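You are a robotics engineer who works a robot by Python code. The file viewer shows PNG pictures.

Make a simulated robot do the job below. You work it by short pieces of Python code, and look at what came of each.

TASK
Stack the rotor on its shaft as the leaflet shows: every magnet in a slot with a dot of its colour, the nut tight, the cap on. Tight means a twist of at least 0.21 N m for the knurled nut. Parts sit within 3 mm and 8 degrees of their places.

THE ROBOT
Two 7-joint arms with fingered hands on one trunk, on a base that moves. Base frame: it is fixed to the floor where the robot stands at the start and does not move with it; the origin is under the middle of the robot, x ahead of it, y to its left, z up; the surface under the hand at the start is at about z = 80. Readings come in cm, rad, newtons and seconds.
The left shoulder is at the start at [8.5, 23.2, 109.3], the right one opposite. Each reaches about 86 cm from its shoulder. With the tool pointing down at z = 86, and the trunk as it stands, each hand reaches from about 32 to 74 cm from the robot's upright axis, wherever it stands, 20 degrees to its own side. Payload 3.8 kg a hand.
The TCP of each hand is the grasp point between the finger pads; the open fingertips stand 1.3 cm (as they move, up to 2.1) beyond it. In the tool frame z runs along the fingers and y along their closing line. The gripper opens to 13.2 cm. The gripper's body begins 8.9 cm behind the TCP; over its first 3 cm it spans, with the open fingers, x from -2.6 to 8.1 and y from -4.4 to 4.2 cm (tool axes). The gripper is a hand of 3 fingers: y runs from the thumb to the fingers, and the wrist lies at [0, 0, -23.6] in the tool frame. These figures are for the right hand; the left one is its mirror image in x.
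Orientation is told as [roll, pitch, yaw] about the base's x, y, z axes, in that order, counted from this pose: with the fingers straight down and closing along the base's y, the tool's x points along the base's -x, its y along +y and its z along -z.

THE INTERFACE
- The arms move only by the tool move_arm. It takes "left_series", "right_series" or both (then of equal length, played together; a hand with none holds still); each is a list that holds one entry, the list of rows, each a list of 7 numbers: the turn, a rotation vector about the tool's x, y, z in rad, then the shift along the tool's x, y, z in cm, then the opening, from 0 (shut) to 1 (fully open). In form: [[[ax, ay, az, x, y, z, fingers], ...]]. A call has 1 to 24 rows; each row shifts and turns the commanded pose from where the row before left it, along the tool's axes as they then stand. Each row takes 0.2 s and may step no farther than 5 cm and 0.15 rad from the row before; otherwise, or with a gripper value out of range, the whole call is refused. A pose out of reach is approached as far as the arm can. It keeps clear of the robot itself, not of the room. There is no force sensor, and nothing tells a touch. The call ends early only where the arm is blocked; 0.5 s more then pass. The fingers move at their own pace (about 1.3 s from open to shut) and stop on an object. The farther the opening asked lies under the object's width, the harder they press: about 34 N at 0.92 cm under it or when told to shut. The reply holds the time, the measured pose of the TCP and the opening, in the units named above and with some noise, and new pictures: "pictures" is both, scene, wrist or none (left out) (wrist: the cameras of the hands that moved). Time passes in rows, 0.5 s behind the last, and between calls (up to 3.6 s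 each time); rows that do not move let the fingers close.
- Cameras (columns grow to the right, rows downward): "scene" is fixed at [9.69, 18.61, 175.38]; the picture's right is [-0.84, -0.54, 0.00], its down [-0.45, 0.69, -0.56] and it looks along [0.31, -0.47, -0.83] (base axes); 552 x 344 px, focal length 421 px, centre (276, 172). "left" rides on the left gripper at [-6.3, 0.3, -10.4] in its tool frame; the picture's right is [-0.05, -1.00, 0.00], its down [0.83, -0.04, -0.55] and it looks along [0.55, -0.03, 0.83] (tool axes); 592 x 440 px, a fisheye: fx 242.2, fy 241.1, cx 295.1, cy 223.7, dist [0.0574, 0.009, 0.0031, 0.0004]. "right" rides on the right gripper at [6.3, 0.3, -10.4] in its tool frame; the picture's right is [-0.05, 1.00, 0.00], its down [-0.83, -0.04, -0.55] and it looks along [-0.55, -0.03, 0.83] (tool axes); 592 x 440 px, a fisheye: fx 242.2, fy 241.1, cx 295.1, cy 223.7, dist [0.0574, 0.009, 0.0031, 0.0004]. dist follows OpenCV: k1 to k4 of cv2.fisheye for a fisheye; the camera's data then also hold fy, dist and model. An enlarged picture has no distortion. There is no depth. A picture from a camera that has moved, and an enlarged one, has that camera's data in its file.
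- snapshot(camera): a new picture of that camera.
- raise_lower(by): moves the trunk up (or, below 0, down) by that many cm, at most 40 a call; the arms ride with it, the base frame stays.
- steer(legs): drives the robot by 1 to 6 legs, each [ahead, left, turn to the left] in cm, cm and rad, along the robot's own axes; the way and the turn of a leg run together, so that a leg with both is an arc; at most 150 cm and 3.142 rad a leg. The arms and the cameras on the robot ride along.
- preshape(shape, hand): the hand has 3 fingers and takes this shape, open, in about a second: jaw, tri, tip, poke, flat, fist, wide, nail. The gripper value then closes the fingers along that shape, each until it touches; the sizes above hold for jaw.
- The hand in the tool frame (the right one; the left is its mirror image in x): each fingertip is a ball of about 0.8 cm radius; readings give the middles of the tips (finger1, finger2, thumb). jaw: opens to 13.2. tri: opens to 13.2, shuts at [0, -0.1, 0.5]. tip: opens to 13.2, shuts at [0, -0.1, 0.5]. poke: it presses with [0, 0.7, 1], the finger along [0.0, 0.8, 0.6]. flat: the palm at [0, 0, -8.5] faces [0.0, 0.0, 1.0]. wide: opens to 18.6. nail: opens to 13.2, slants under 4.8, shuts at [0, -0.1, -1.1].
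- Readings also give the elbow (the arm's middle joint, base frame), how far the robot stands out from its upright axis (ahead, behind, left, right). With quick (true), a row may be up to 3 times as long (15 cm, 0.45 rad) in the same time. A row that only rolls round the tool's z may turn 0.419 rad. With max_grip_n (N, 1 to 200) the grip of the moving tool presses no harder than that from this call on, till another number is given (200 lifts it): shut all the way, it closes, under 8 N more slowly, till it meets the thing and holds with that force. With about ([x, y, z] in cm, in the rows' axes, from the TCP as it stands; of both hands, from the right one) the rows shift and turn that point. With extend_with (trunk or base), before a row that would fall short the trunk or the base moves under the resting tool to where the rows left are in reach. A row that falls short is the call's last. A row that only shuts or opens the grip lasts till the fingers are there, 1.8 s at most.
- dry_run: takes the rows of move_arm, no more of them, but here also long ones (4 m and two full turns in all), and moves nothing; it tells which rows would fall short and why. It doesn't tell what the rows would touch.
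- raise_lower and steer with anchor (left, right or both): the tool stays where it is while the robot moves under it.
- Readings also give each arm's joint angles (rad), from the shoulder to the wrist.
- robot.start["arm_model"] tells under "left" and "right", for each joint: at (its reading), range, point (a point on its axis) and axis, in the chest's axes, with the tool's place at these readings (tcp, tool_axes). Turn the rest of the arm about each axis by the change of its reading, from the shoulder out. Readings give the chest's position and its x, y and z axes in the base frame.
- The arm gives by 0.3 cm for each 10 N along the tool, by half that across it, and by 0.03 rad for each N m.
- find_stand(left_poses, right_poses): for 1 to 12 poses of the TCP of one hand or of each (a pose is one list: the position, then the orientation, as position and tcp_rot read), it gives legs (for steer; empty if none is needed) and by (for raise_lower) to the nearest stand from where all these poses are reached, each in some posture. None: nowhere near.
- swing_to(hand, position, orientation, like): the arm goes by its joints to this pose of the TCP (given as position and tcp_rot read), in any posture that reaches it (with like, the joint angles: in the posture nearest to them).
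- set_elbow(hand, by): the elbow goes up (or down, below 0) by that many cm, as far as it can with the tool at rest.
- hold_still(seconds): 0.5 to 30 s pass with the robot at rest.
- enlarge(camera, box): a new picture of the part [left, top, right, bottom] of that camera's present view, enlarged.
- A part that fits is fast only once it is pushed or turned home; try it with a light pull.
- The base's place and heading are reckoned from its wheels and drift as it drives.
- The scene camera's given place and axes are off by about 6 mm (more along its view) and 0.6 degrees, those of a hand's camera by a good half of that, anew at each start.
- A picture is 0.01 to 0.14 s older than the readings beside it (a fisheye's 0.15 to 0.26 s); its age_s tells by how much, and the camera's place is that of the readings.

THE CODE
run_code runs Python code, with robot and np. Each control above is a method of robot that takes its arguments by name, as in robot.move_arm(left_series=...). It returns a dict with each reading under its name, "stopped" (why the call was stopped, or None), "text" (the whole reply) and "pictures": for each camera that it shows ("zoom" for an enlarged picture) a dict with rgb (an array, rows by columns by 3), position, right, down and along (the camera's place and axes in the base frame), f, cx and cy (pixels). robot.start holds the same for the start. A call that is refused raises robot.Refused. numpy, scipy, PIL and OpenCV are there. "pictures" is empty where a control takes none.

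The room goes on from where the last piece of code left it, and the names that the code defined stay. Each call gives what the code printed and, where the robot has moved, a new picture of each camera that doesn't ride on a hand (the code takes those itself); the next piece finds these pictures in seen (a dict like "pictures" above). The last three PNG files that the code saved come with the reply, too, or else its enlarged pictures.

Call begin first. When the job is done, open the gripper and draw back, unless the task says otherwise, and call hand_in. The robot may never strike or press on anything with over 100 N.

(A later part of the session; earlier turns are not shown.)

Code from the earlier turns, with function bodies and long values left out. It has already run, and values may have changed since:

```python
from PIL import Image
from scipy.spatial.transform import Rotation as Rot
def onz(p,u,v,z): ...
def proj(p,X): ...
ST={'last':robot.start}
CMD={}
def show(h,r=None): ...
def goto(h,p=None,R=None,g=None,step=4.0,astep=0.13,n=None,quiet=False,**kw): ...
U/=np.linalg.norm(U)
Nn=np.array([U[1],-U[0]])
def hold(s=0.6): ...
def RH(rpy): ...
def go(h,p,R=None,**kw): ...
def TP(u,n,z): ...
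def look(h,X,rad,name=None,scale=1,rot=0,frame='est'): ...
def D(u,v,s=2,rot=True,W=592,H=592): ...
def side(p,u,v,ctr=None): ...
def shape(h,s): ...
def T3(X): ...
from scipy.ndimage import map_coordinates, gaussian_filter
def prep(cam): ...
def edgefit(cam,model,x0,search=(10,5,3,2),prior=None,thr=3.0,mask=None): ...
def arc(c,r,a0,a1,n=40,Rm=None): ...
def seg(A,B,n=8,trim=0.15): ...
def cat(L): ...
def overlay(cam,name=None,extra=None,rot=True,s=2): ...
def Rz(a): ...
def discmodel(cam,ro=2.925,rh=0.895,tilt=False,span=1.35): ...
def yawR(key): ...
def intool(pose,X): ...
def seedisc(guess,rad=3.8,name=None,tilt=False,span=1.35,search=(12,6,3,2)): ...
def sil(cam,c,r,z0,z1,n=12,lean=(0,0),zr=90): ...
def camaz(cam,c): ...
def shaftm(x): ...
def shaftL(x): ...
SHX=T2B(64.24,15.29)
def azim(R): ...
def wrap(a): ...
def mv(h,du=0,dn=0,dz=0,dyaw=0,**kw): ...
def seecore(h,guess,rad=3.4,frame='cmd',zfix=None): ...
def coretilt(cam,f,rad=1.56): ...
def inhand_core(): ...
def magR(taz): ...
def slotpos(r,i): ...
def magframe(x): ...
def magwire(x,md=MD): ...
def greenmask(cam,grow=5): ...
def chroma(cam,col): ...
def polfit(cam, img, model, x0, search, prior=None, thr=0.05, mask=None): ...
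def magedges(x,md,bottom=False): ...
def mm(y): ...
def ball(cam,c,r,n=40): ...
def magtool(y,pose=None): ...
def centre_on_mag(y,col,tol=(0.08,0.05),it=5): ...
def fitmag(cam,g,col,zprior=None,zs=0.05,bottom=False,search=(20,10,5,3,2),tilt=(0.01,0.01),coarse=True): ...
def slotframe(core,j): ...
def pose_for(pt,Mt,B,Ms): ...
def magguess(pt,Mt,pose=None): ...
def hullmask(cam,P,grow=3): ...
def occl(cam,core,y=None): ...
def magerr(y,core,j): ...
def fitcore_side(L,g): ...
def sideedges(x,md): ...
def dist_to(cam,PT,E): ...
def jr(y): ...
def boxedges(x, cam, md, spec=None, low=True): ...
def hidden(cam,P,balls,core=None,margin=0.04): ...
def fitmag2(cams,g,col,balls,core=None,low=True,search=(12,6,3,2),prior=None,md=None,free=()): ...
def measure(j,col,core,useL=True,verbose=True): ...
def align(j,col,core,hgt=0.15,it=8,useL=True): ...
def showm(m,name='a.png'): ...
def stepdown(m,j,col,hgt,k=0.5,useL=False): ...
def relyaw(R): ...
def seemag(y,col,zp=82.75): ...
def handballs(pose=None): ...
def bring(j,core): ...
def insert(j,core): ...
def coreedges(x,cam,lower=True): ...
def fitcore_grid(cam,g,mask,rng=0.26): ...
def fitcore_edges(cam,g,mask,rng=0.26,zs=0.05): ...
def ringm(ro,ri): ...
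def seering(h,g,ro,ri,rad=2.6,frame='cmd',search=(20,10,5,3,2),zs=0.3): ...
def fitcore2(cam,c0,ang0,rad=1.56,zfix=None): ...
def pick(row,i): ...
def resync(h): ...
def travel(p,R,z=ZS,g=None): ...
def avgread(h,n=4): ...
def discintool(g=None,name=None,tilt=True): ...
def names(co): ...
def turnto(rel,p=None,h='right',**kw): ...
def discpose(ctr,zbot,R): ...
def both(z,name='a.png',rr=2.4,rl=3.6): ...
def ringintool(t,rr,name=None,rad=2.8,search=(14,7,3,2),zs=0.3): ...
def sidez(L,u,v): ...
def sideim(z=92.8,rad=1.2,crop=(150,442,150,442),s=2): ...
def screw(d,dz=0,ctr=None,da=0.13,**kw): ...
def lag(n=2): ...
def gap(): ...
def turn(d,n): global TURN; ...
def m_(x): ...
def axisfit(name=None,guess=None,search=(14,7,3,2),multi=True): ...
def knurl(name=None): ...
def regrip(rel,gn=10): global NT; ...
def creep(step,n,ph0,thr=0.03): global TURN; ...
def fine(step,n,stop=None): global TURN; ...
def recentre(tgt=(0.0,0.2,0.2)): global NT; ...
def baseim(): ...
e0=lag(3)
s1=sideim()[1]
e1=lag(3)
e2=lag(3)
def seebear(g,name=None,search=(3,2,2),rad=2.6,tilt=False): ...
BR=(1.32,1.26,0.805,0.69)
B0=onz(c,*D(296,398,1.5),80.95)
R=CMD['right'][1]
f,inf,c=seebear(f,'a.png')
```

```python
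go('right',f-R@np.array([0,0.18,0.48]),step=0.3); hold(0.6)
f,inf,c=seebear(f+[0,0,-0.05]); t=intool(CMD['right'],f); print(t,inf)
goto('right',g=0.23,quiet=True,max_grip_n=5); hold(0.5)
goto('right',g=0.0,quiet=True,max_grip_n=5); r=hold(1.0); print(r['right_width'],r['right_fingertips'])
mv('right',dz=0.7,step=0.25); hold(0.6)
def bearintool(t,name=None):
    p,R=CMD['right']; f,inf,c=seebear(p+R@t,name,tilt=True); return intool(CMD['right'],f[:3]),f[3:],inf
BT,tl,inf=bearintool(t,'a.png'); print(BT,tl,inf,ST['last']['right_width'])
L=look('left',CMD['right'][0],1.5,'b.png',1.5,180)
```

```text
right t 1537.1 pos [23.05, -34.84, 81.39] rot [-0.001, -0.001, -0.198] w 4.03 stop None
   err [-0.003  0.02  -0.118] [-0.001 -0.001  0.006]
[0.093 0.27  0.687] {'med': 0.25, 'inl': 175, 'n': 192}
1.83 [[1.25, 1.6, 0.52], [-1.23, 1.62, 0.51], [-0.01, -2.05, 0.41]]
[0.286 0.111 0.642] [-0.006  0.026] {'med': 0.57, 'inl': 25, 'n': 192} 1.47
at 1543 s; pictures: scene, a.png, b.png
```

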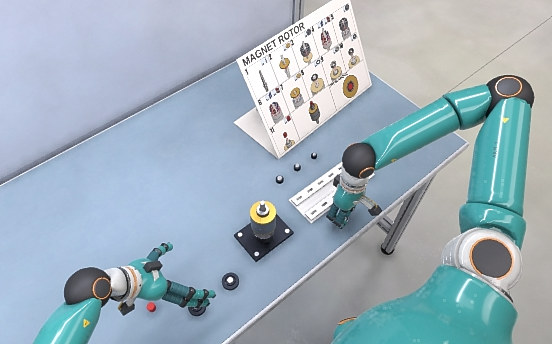

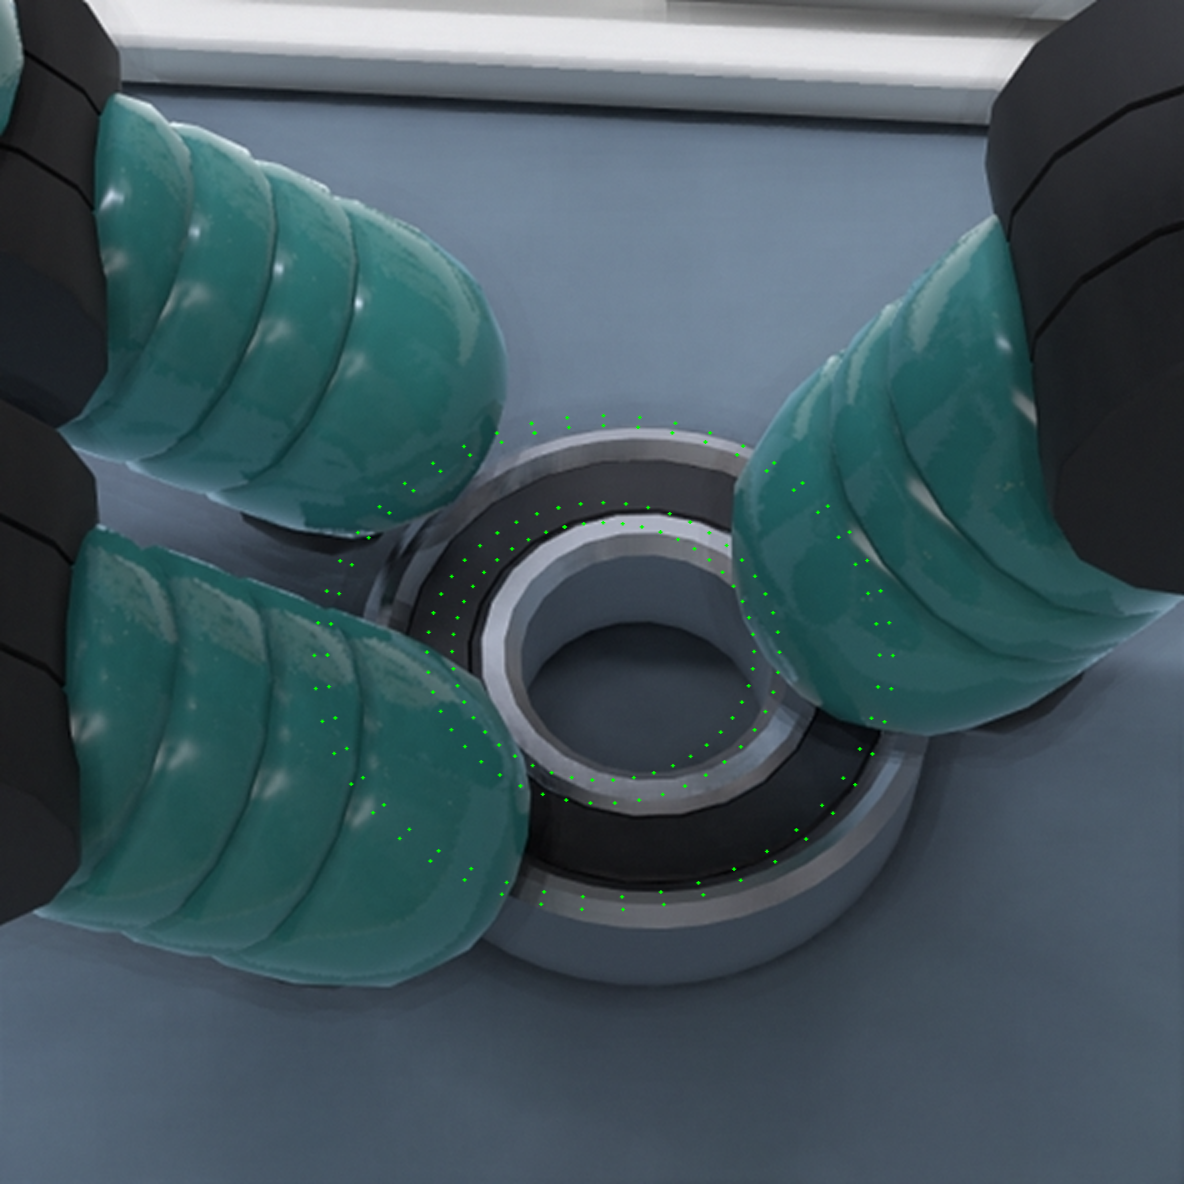

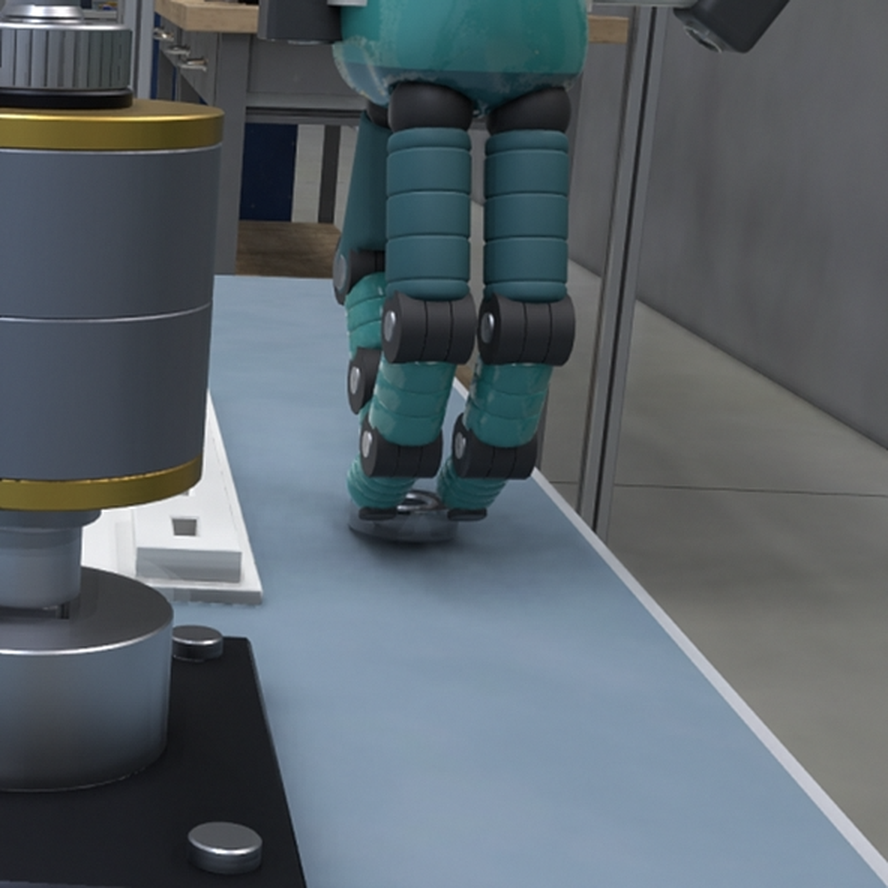

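```python
mv('right',dz=-0.35,step=0.15); hold(0.5)
goto('right',g=0.32,quiet=True); hold(0.5); mv('right',dz=2.5,step=1)
shape('right','nail'); goto('right',g=0.29,quiet=True); r=hold(0.8); print(r['right_width'],r['right_fingertips'])
f,inf,c=seebear(f+[0,0,0.1],'a.png'); print(T3(f),inf,intool(CMD['right'],f))
```

```text
3.81 [[1.17, 2.75, -1.13], [-1.2, 2.62, -1.15], [0.01, -2.94, -1.15]]
[46.526  5.244 80.751] {'med': 0.63, 'inl': 43, 'n': 192} [0.219 0.355 3.606]
at 1551 s; pictures: scene, a.png
```

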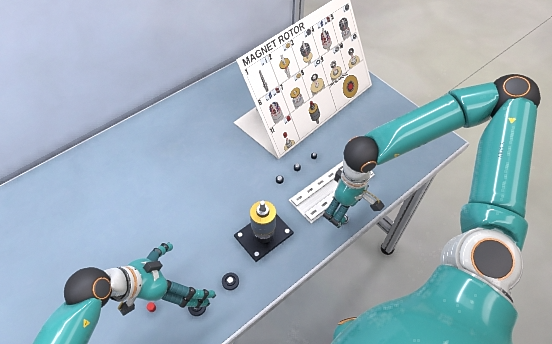

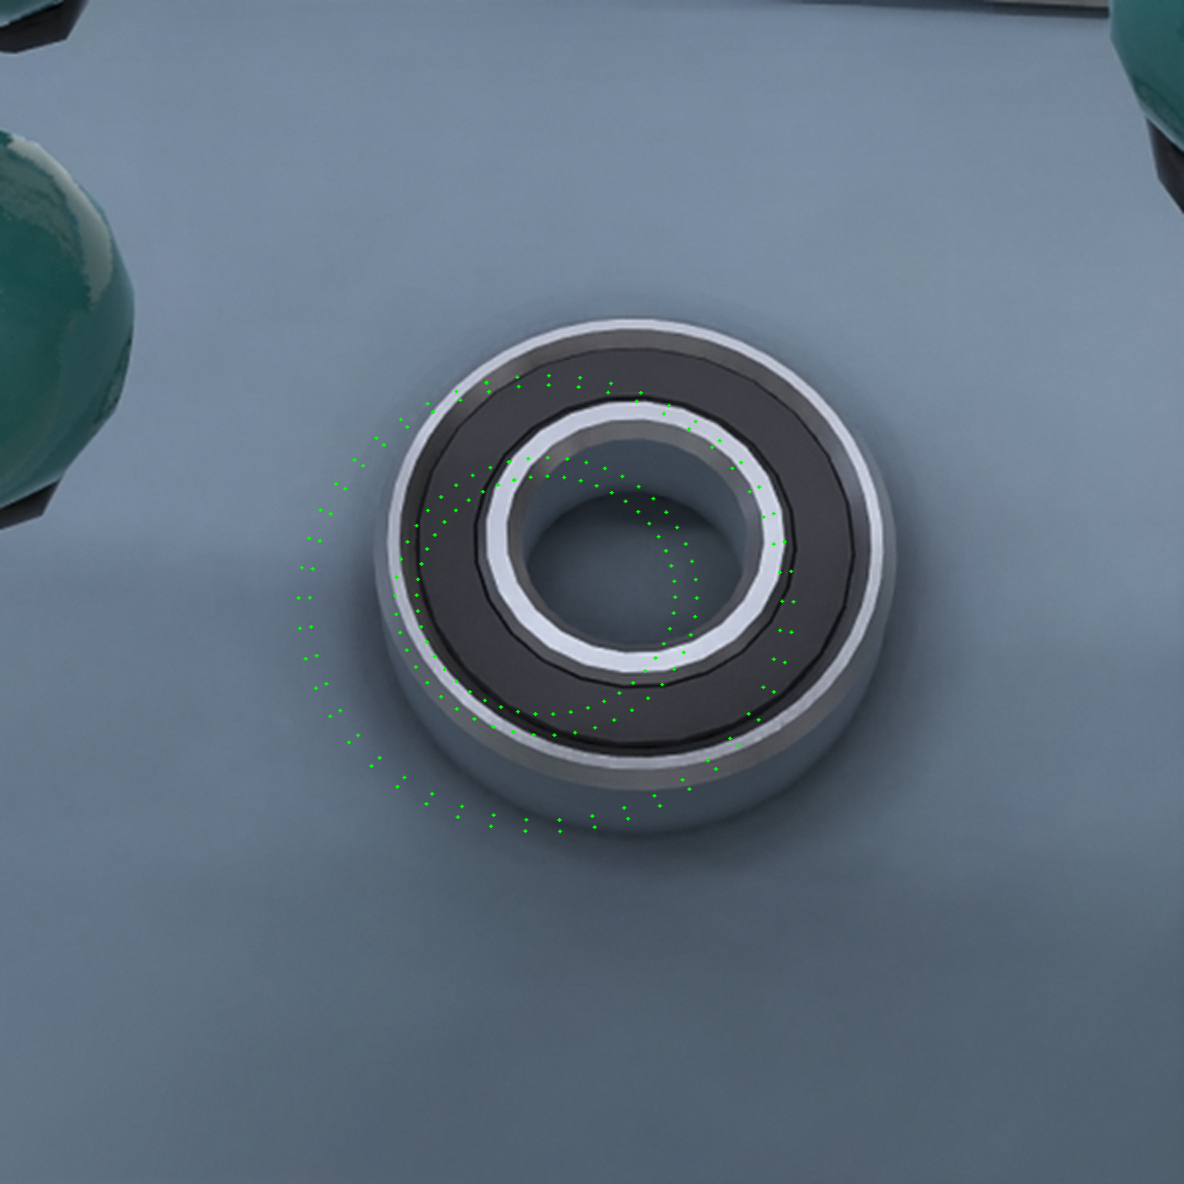

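```python
B0=onz(c,*D(636,537),80.95); f,inf,c=seebear(B0); print(T3(f),inf,intool(CMD['right'],f)); R=CMD['right'][1]
go('right',f-R@np.array([0,0.18,0.0]),step=0.8,quiet=True); hold(0.6)
f,inf,c=seebear(f); print(T3(f),inf,intool(CMD['right'],f))
go('right',f-R@np.array([0,0.18,-0.7]),step=0.3,quiet=True)
for k in range(4):
    hold(0.6); f2,inf,c=seebear(f,'a.png'); print(round(CMD['right'][0][2],2),intool(CMD['right'],f2),inf,ST['last']['right_position'][2],ST['last']['right_fingertips'])
    if k<3: mv('right',dz=-0.15)
L=look('left',f,1.5,'b.png',1.5,180)
```

```text
[46.066  5.541 80.907] {'med': 0.27, 'inl': 186, 'n': 192} [-0.031 -0.132  3.451]
[46.054  5.432 80.962] {'med': 0.51, 'inl': 54, 'n': 192} [ 0.11   0.179 -0.055]
80.26 [-0.098  0.146 -0.669] {'med': 0.25, 'inl': 177, 'n': 192} 80.14 [[1.17, 2.75, -1.13], [-1.2, 2.62, -1.15], [0.07, -2.86, -1.21]]
80.11 [ 0.093  0.176 -0.986] {'med': 0.67, 'inl': 85, 'n': 192} 79.91 [[1.17, 2.75, -1.13], [-1.2, 2.62, -1.15], [0.07, -2.86, -1.21]]
79.96 [-0.097  0.14  -0.925] {'med': 0.26, 'inl': 173, 'n': 192} 79.82 [[1.17, 2.75, -1.13], [-1.2, 2.62, -1.15], [0.07, -2.86, -1.21]]
79.81 [-0.103  0.12  -1.044] {'med': 0.27, 'inl': 176, 'n': 192} 79.77 [[1.17, 2.75, -1.13], [-1.2, 2.62, -1.15], [-0.01, -2.71, -1.17]]
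at 1557 s; pictures: scene, a.png, b.png
```

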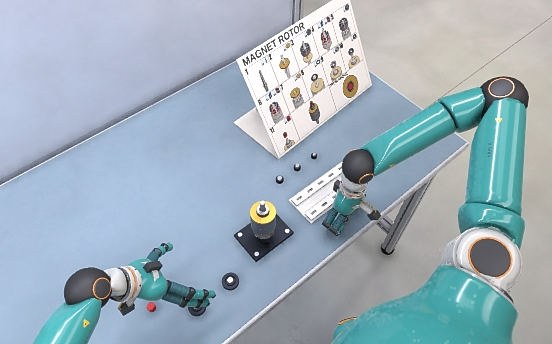

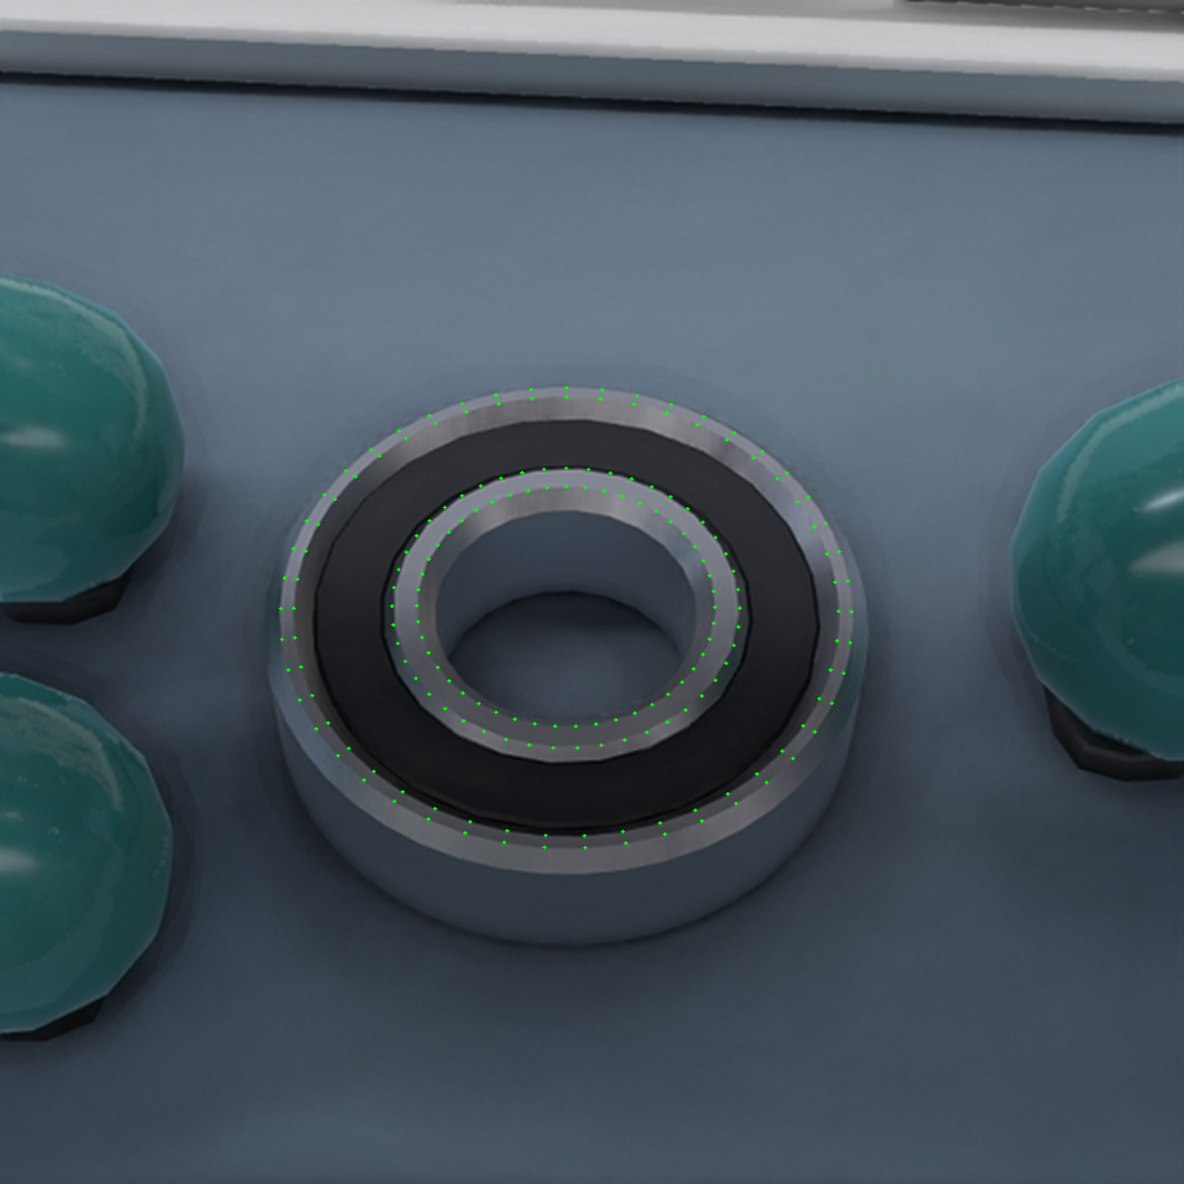

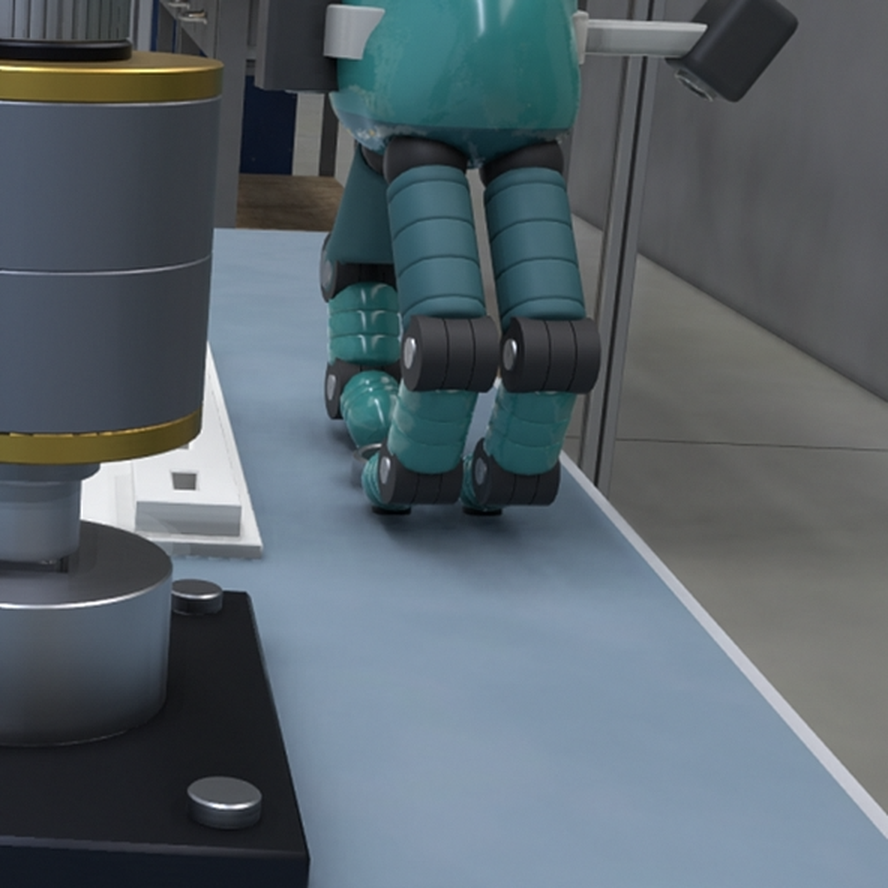

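```python
p,R=CMD['right']; goto('right',p+R@np.array([-0.08,-0.03,0.08]),quiet=True); hold(0.5)
goto('right',g=0.0,quiet=True,max_grip_n=5); r=hold(1.2); print(r['right_width'],r['right_fingertips'])
mv('right',dz=0.8,step=0.25); hold(0.6)
BT,tl,inf=bearintool(np.array([0,0.17,-1.0]),'a.png'); print(BT,tl,inf,ST['last']['right_width'],ST['last']['right_fingertips'])
L=look('left',f,1.5,'b.png',1.5,180)
```

```text
2.02 [[1.2, 1.57, -1.03], [-1.24, 1.75, -1.1], [0.03, -2.11, -1.18]]
[-0.034 -0.045 -1.026] [ 0.031 -0.009] {'med': 0.27, 'inl': 139, 'n': 192} 1.95 [[1.2, 1.57, -1.03], [-1.17, 1.58, -1.03], [0.03, -2.11, -1.18]]
at 1562 s; pictures: scene, a.png, b.png
```

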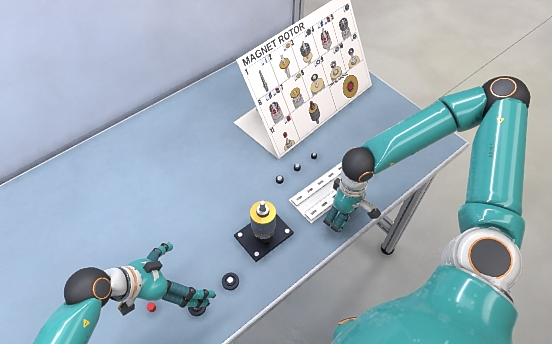

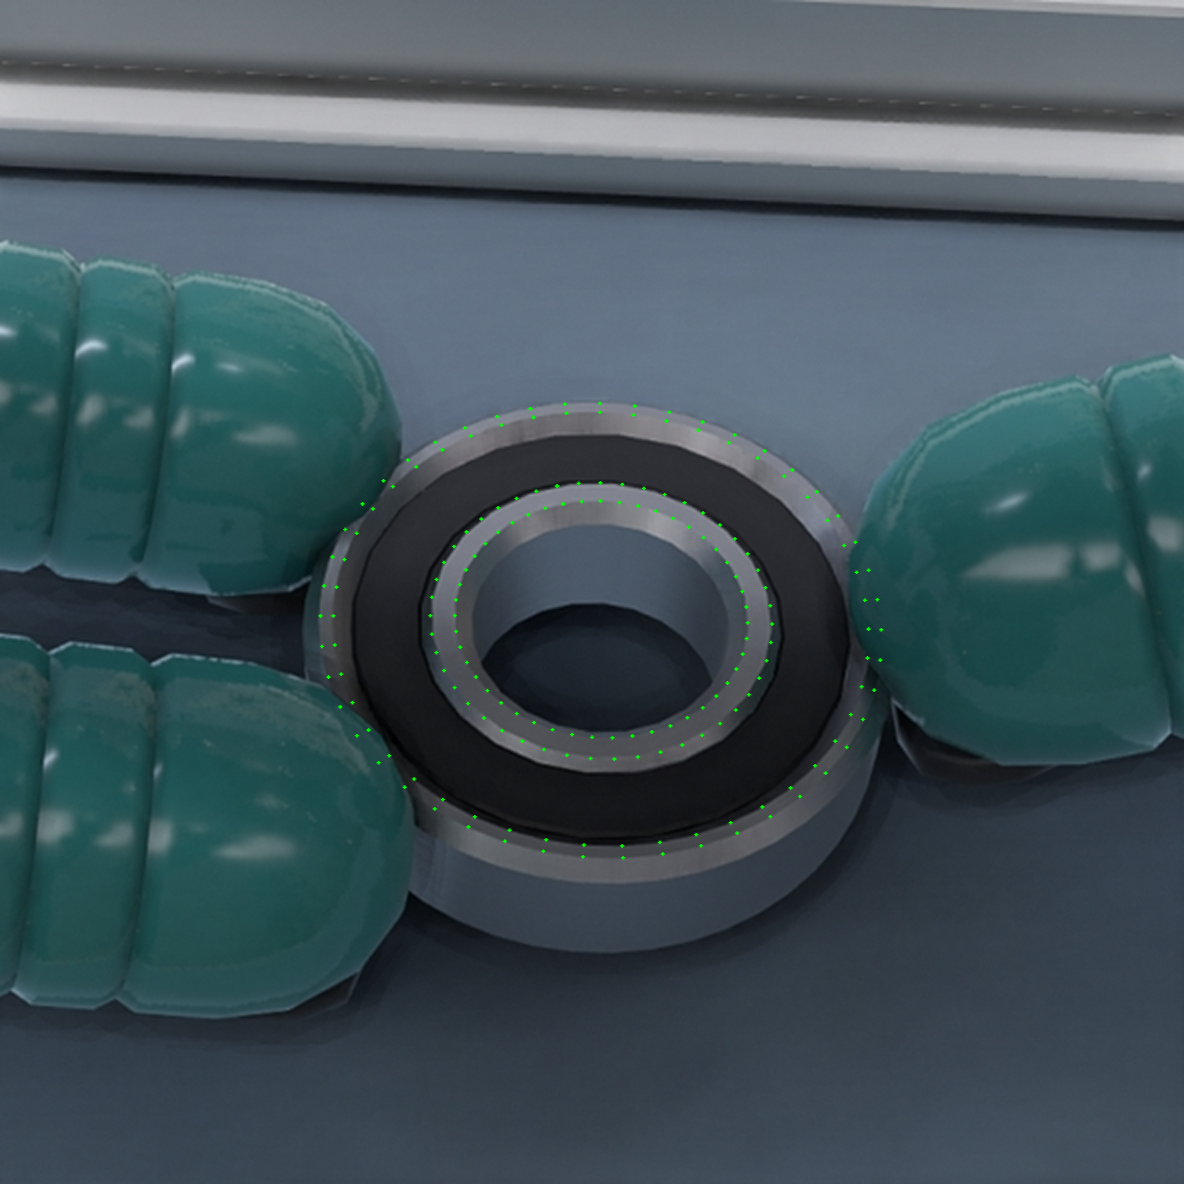

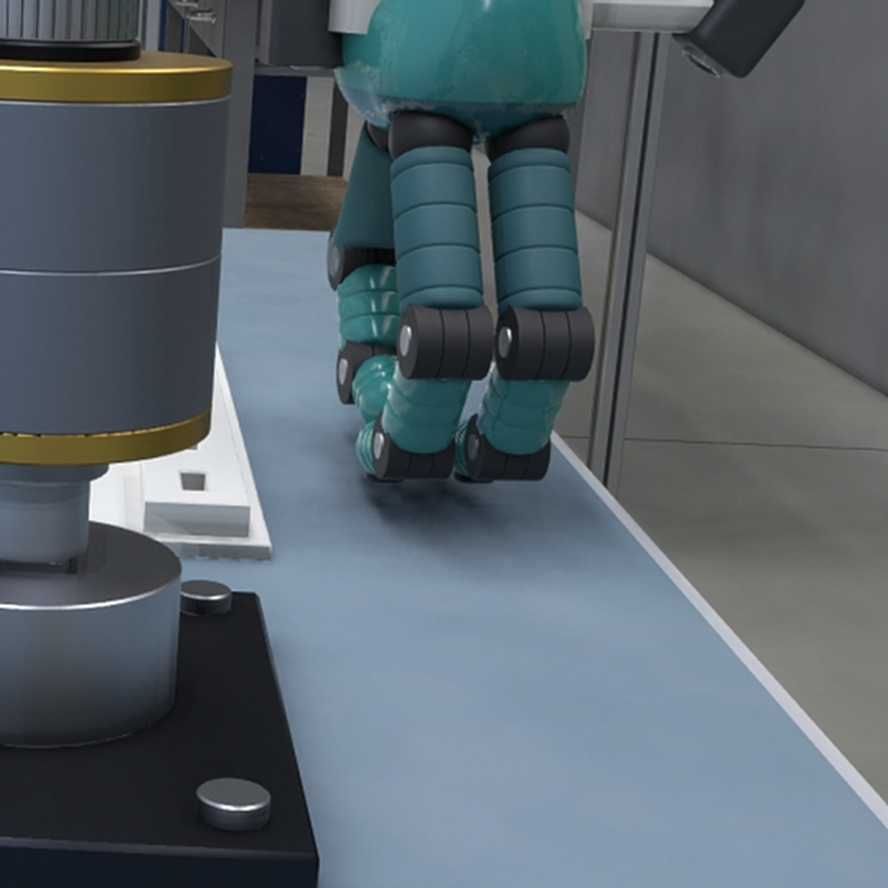

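```python
hold(6); mv('right',dz=1.5,step=1.5); mv('right',dz=-1.0,step=1.5); mv('right',dz=1.5,step=1.5); hold(4)
t,tl,inf=bearintool(BT); print(t,tl,inf,ST['last']['right_width'],ST['last']['right_fingertips'])
if abs(t[2]-BT[2])<0.12:
    go('right',TP(46,8,83.2),step=1,quiet=True); turnto(1.57); hold(0.8)
    t,tl,inf=bearintool(BT,'a.png'); print(t,tl,inf,ST['last']['right_width'],ST['last']['right_fingertips'])
    L=look('left',CMD['right'][0]+[0,0,0.7],1.0,'b.png',1.5,180)
```

```text
[ 0.128 -0.052 -1.166] [0.012 0.009] {'med': 0.63, 'inl': 52, 'n': 192} 1.95 [[1.2, 1.57, -1.03], [-1.17, 1.58, -1.03], [0.03, -2.11, -1.18]]
at 1574 s; pictures: scene, 2772_zoom.png
```

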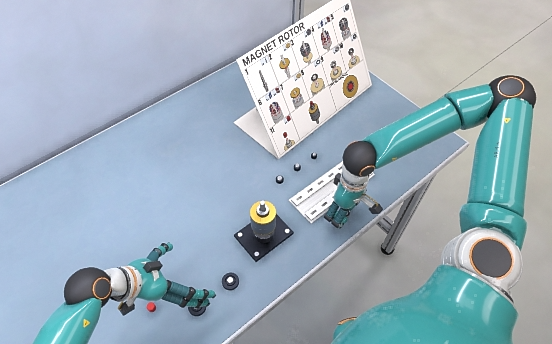

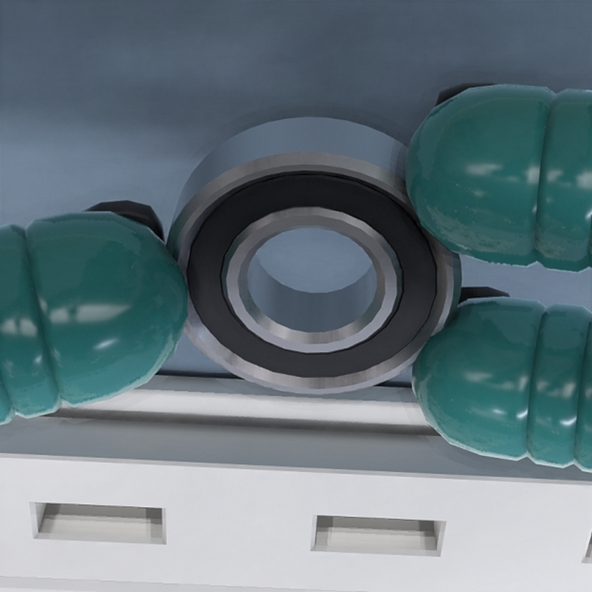

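```python
def bearintool(t,name=None,rad=2.6):
    p,R=CMD['right']; X=p+R@t; c=look('right',X,rad,frame='cmd')
    def m(x):
        Rt=Rot.from_rotvec([x[3],x[4],0]).as_matrix()
        return cat([arc(x[:3],r_,0,2*np.pi,48,Rt) for r_ in BR])
    best=None; mk=greenmask(c,3)
    for o in [(0,0),(.04,0),(-.04,0),(0,.04),(0,-.04),(.08,0),(-.08,0),(0,.08),(0,-.08)]:
        f,inf=edgefit(c,m,np.r_[X+R@np.r_[o,0],0,0],search=(3,2,2),mask=mk,prior=lambda x:[(x[2]-X[2])/0.3])
        if best is None or inf['inl']>best[1]['inl']: best=(f,inf,c['fit'])
    f,inf,c['fit']=best
    if name: overlay(c,name)
    return intool(CMD['right'],f[:3]),f[3:],inf
t,tl,inf=bearintool(BT); print(t,tl,inf)
go('right',TP(46,8,83.2),step=1,quiet=True); turnto(1.57); hold(0.8)
t,tl,inf=bearintool(BT,'a.png'); print(t,tl,inf,ST['last']['right_width'],ST['last']['right_fingertips'])
L=look('left',CMD['right'][0]+[0,0,0.7],1.0,'b.png',1.5,180)
```

```text
[-0.041 -0.047 -1.014] [ 0.032 -0.012] {'med': 0.49, 'inl': 142, 'n': 192}
[-0.037 -0.046 -1.018] [0.011 0.032] {'med': 0.37, 'inl': 165, 'n': 192} 1.95 [[1.2, 1.57, -1.03], [-1.17, 1.58, -1.03], [0.03, -2.11, -1.18]]
at 1579 s; pictures: scene, a.png, b.png
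```

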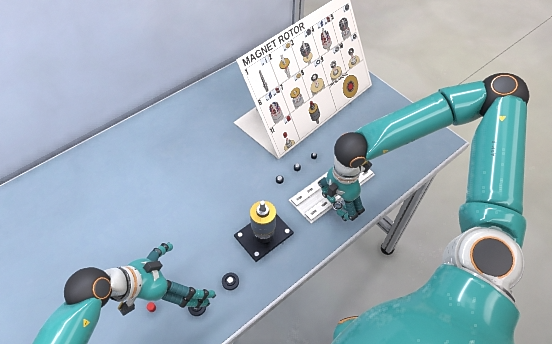

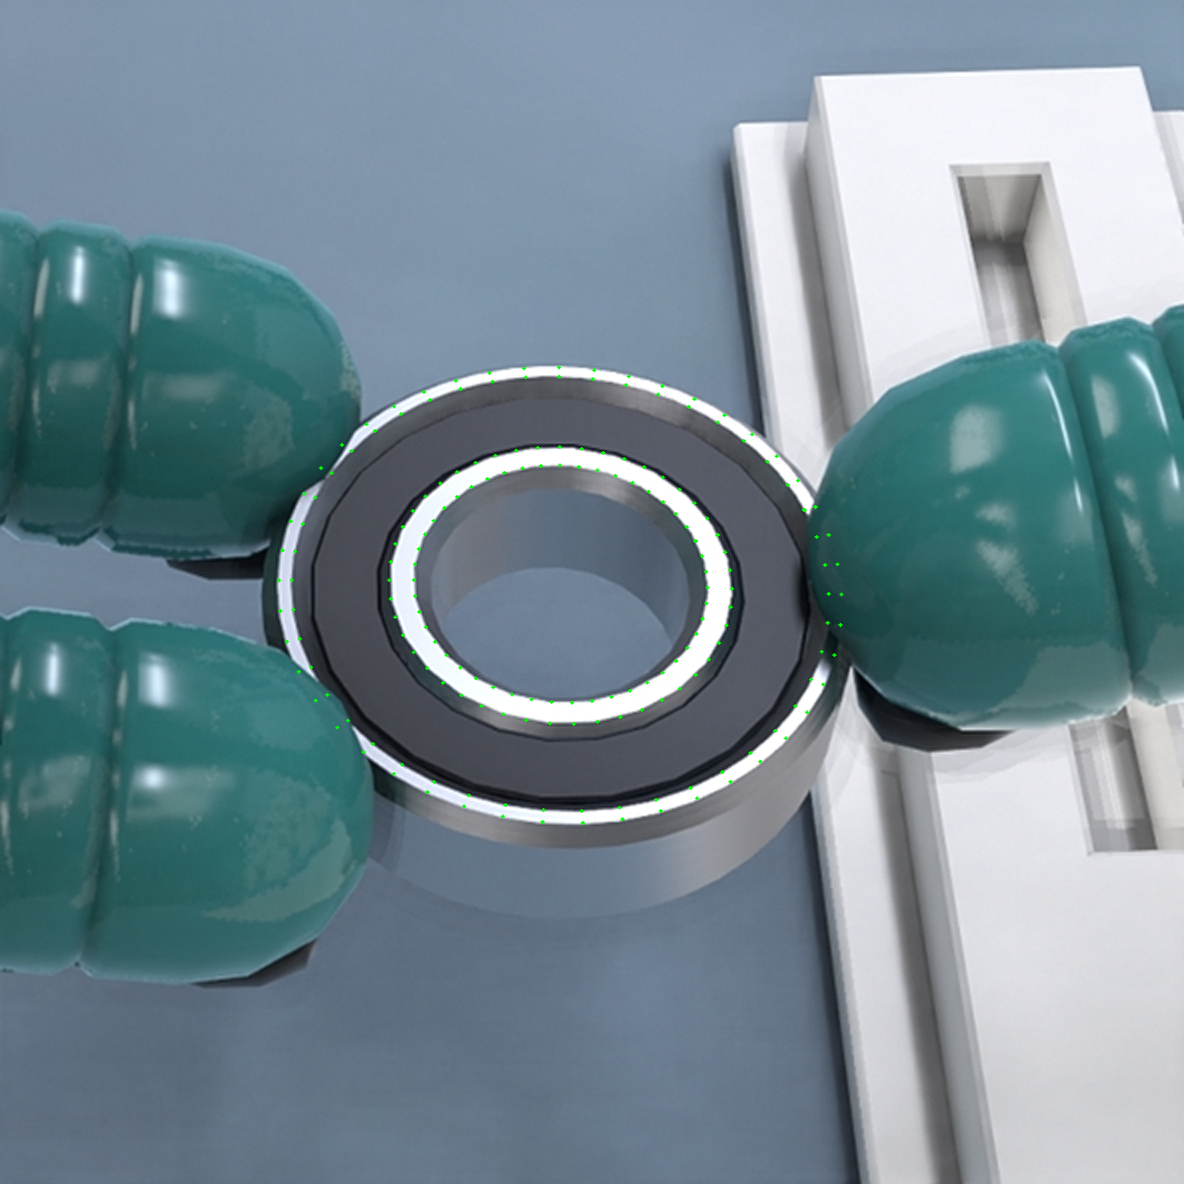

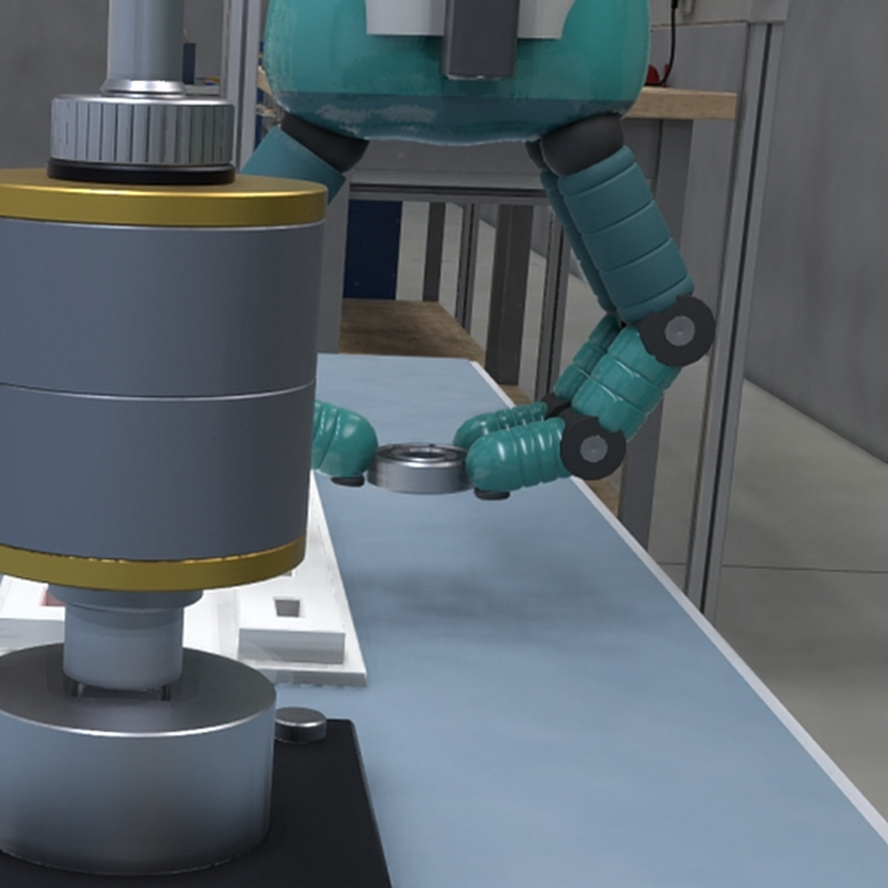

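```python
BT=np.array([-0.037,-0.046,-1.018]); Rb=Rot.from_rotvec([-0.011,-0.032,0]).as_matrix()@RH([0,0,1.57])
go('right',TP(50,12,98.5),Rb,step=1.5,quiet=True)
go('right',np.r_[SHX,98.5]-Rb@BT,Rb,step=1.5,quiet=True); print(resync('right'))
go('right',np.r_[SHX,97.3]-Rb@BT,Rb,step=0.6); hold(0.6)
t,tl,inf=bearintool(BT); print(t,tl,inf)
c,L=both(96.4,rr=2.4,rl=1.8)
```

```text
(array([-0.02 ,  0.149, -0.031]), array([ 0.004, -0.003, -0.002]))
right t 1585.0 pos [37.65, -20.49, 96.02] rot [-0.035, -0.002, 1.264] w 1.95 stop None
   err [-0.12   0.109 -0.261] [ 0.002 -0.002 -0.002]
[-0.034 -0.056 -1.013] [0.001 0.008] {'med': 0.33, 'inl': 166, 'n': 192}
at 1586 s; pictures: scene, a.png
```

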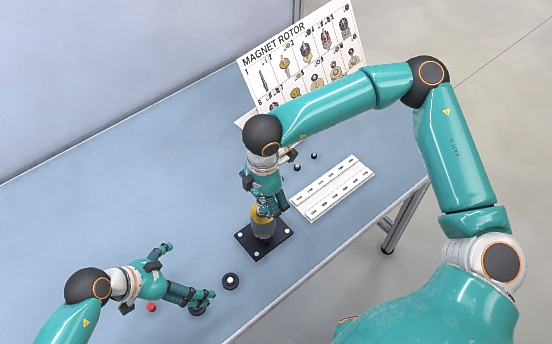

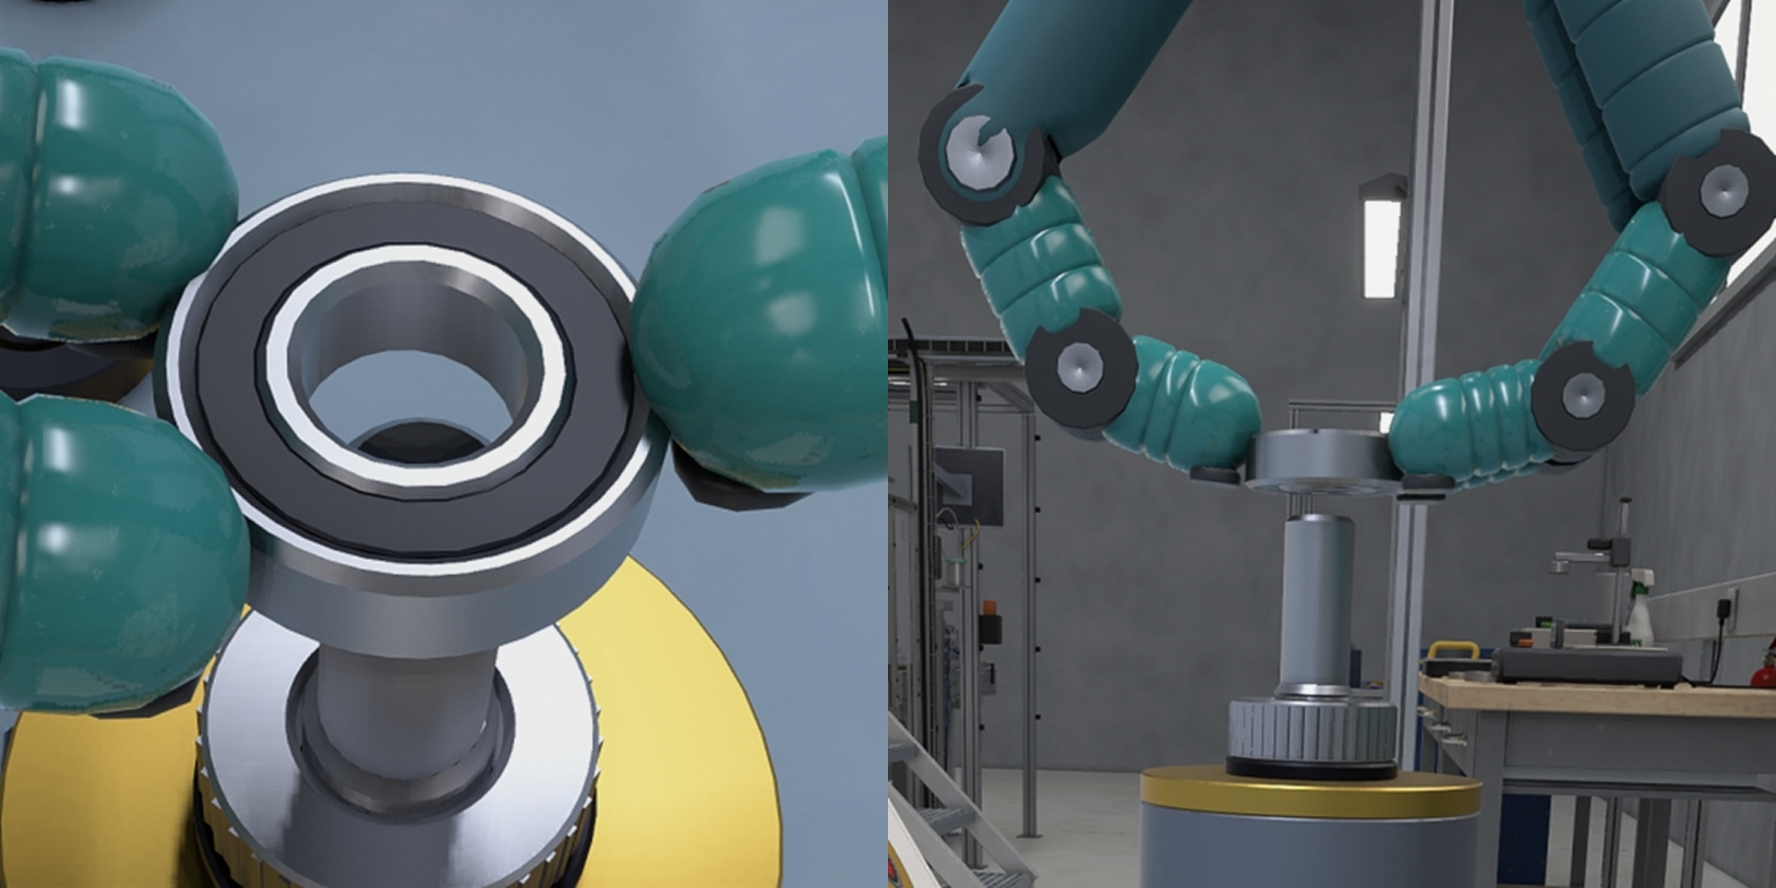

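```python
BT=np.array([-0.035,-0.052,-1.015]); p,R=CMD['right']; Bc=p+R@BT
zt=sidez(L,1322,519)[1]; zb=sidez(L,1250,436)[1]; zn=sidez(L,1230,702)[1]; print(zt,zb,zn)
X0=onz(c,*D(401,722,1.5),Bc[2]-(zb-zn)); al=X0-c['position']; far=np.arctan2(al[1],al[0])
f,inf=edgefit(c,lambda x:cat([arc(x[:3],1.34,far+1.0,far+2*np.pi-1.0,60),arc(x[:3],0.8,far+1.2,far+2*np.pi-1.2,30)]),X0,search=(8,4,2)); d=f-Bc; print(inf,d[:2]@U,d[:2]@Nn,d[2],zn-zb)
tp=onz(c,*D(420,422,1.5),Bc[2]-(zb-zt)); tp=tp-0.479*np.r_[np.cos(far),np.sin(far),0]; d=tp-Bc; print(d[:2]@U,d[:2]@Nn); overlay(c,'a.png')
```

```text
95.80343754853475 97.06780922780574 92.80727515451727
{'med': 0.22, 'inl': 74, 'n': 90} -0.11930347735749945 0.10813281754854825 -4.046090202621485 -4.2605340732884684
-0.004289738804782177 0.054990725133560917
at 1586 s; pictures: a.png
```

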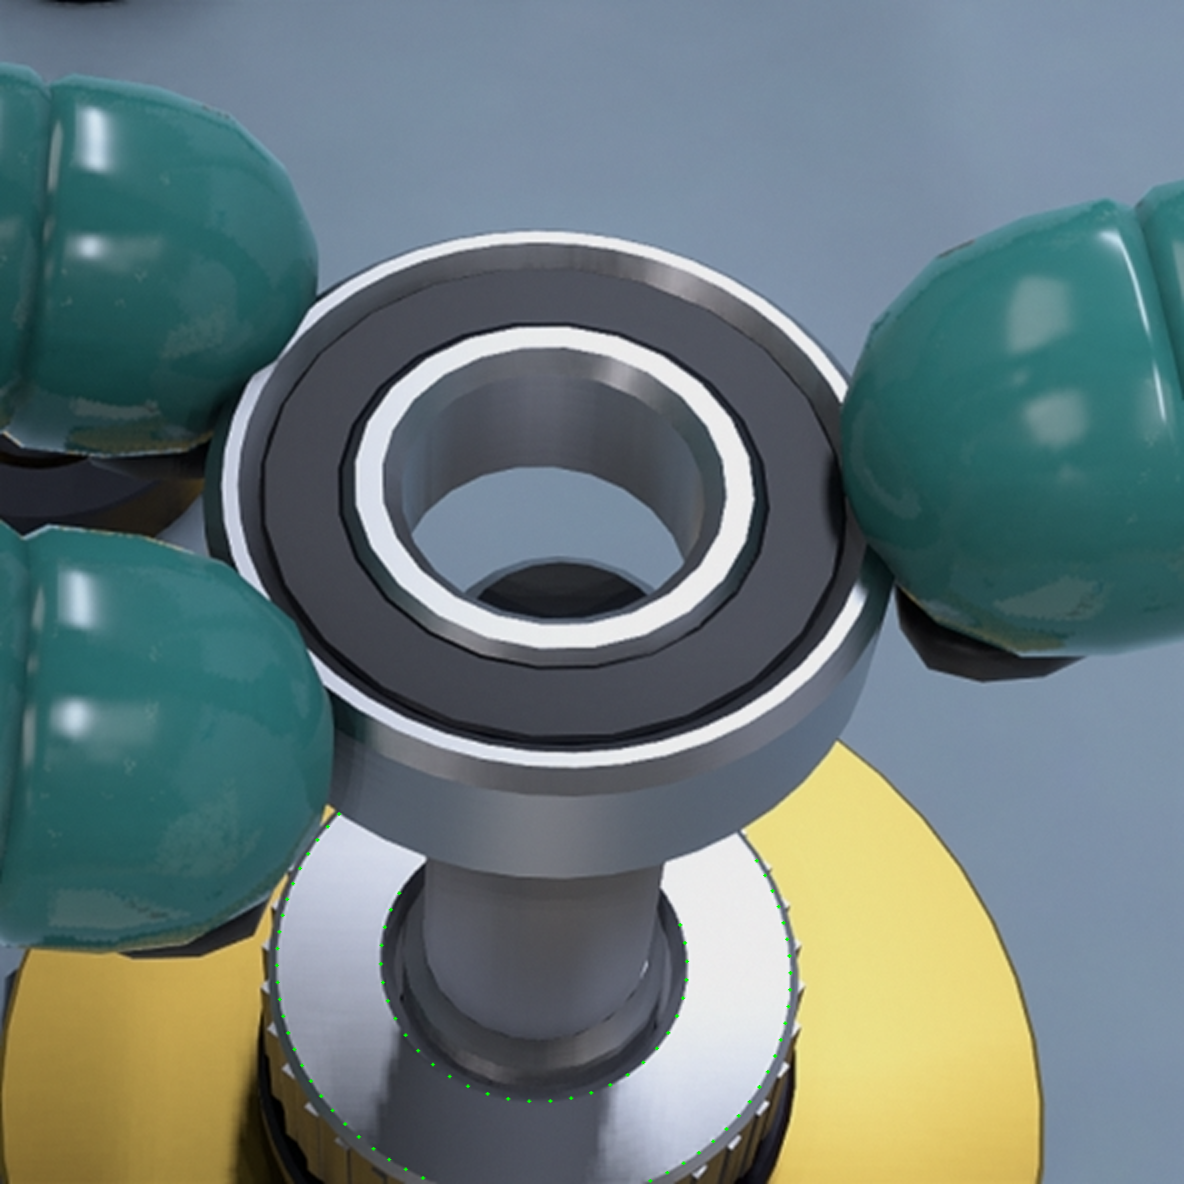

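```python
mv('right',du=-0.02,dn=0.06,dz=-0.25); ims=[]
for k in range(4):
    mv('right',dz=-0.22,step=0.12); hold(0.6); ims.append(sideim(95.3)[1]); t,tl,inf=bearintool(BT); print(round(CMD['right'][0][2],2),ST['last']['right_position'][2],t,tl,inf,ST['last']['right_fingertips'])
    if abs(t[2]-BT[2])>0.15 and inf['inl']>90: break
Image.fromarray(np.hstack(ims[-3:])).save('b.png'); bearintool(BT,'a.png')
```

```text
95.81 95.57 [-0.038 -0.053 -1.01 ] [0.004 0.007] {'med': 0.27, 'inl': 162, 'n': 192} [[1.2, 1.57, -1.03], [-1.17, 1.58, -1.03], [0.03, -2.11, -1.18]]
95.59 95.51 [ 0.057 -0.055 -1.08 ] [-0.013  0.029] {'med': 0.68, 'inl': 65, 'n': 192} [[1.26, 1.42, -1.1], [-1.25, 1.54, -1.13], [-0.03, -2.01, -1.12]]
95.37 95.17 [ 0.043 -0.061 -1.024] [0.007 0.   ] {'med': 0.65, 'inl': 61, 'n': 192} [[1.2, 1.53, -1.04], [-1.25, 1.54, -1.13], [0.02, -2.06, -1.18]]
95.15 94.96 [-0.136 -0.121 -0.833] [0.039 0.073] {'med': 0.61, 'inl': 72, 'n': 192} [[1.2, 1.53, -1.04], [-1.25, 1.54, -1.13], [0.02, -2.06, -1.18]]
at 1592 s; pictures: scene, b.png, a.png
```

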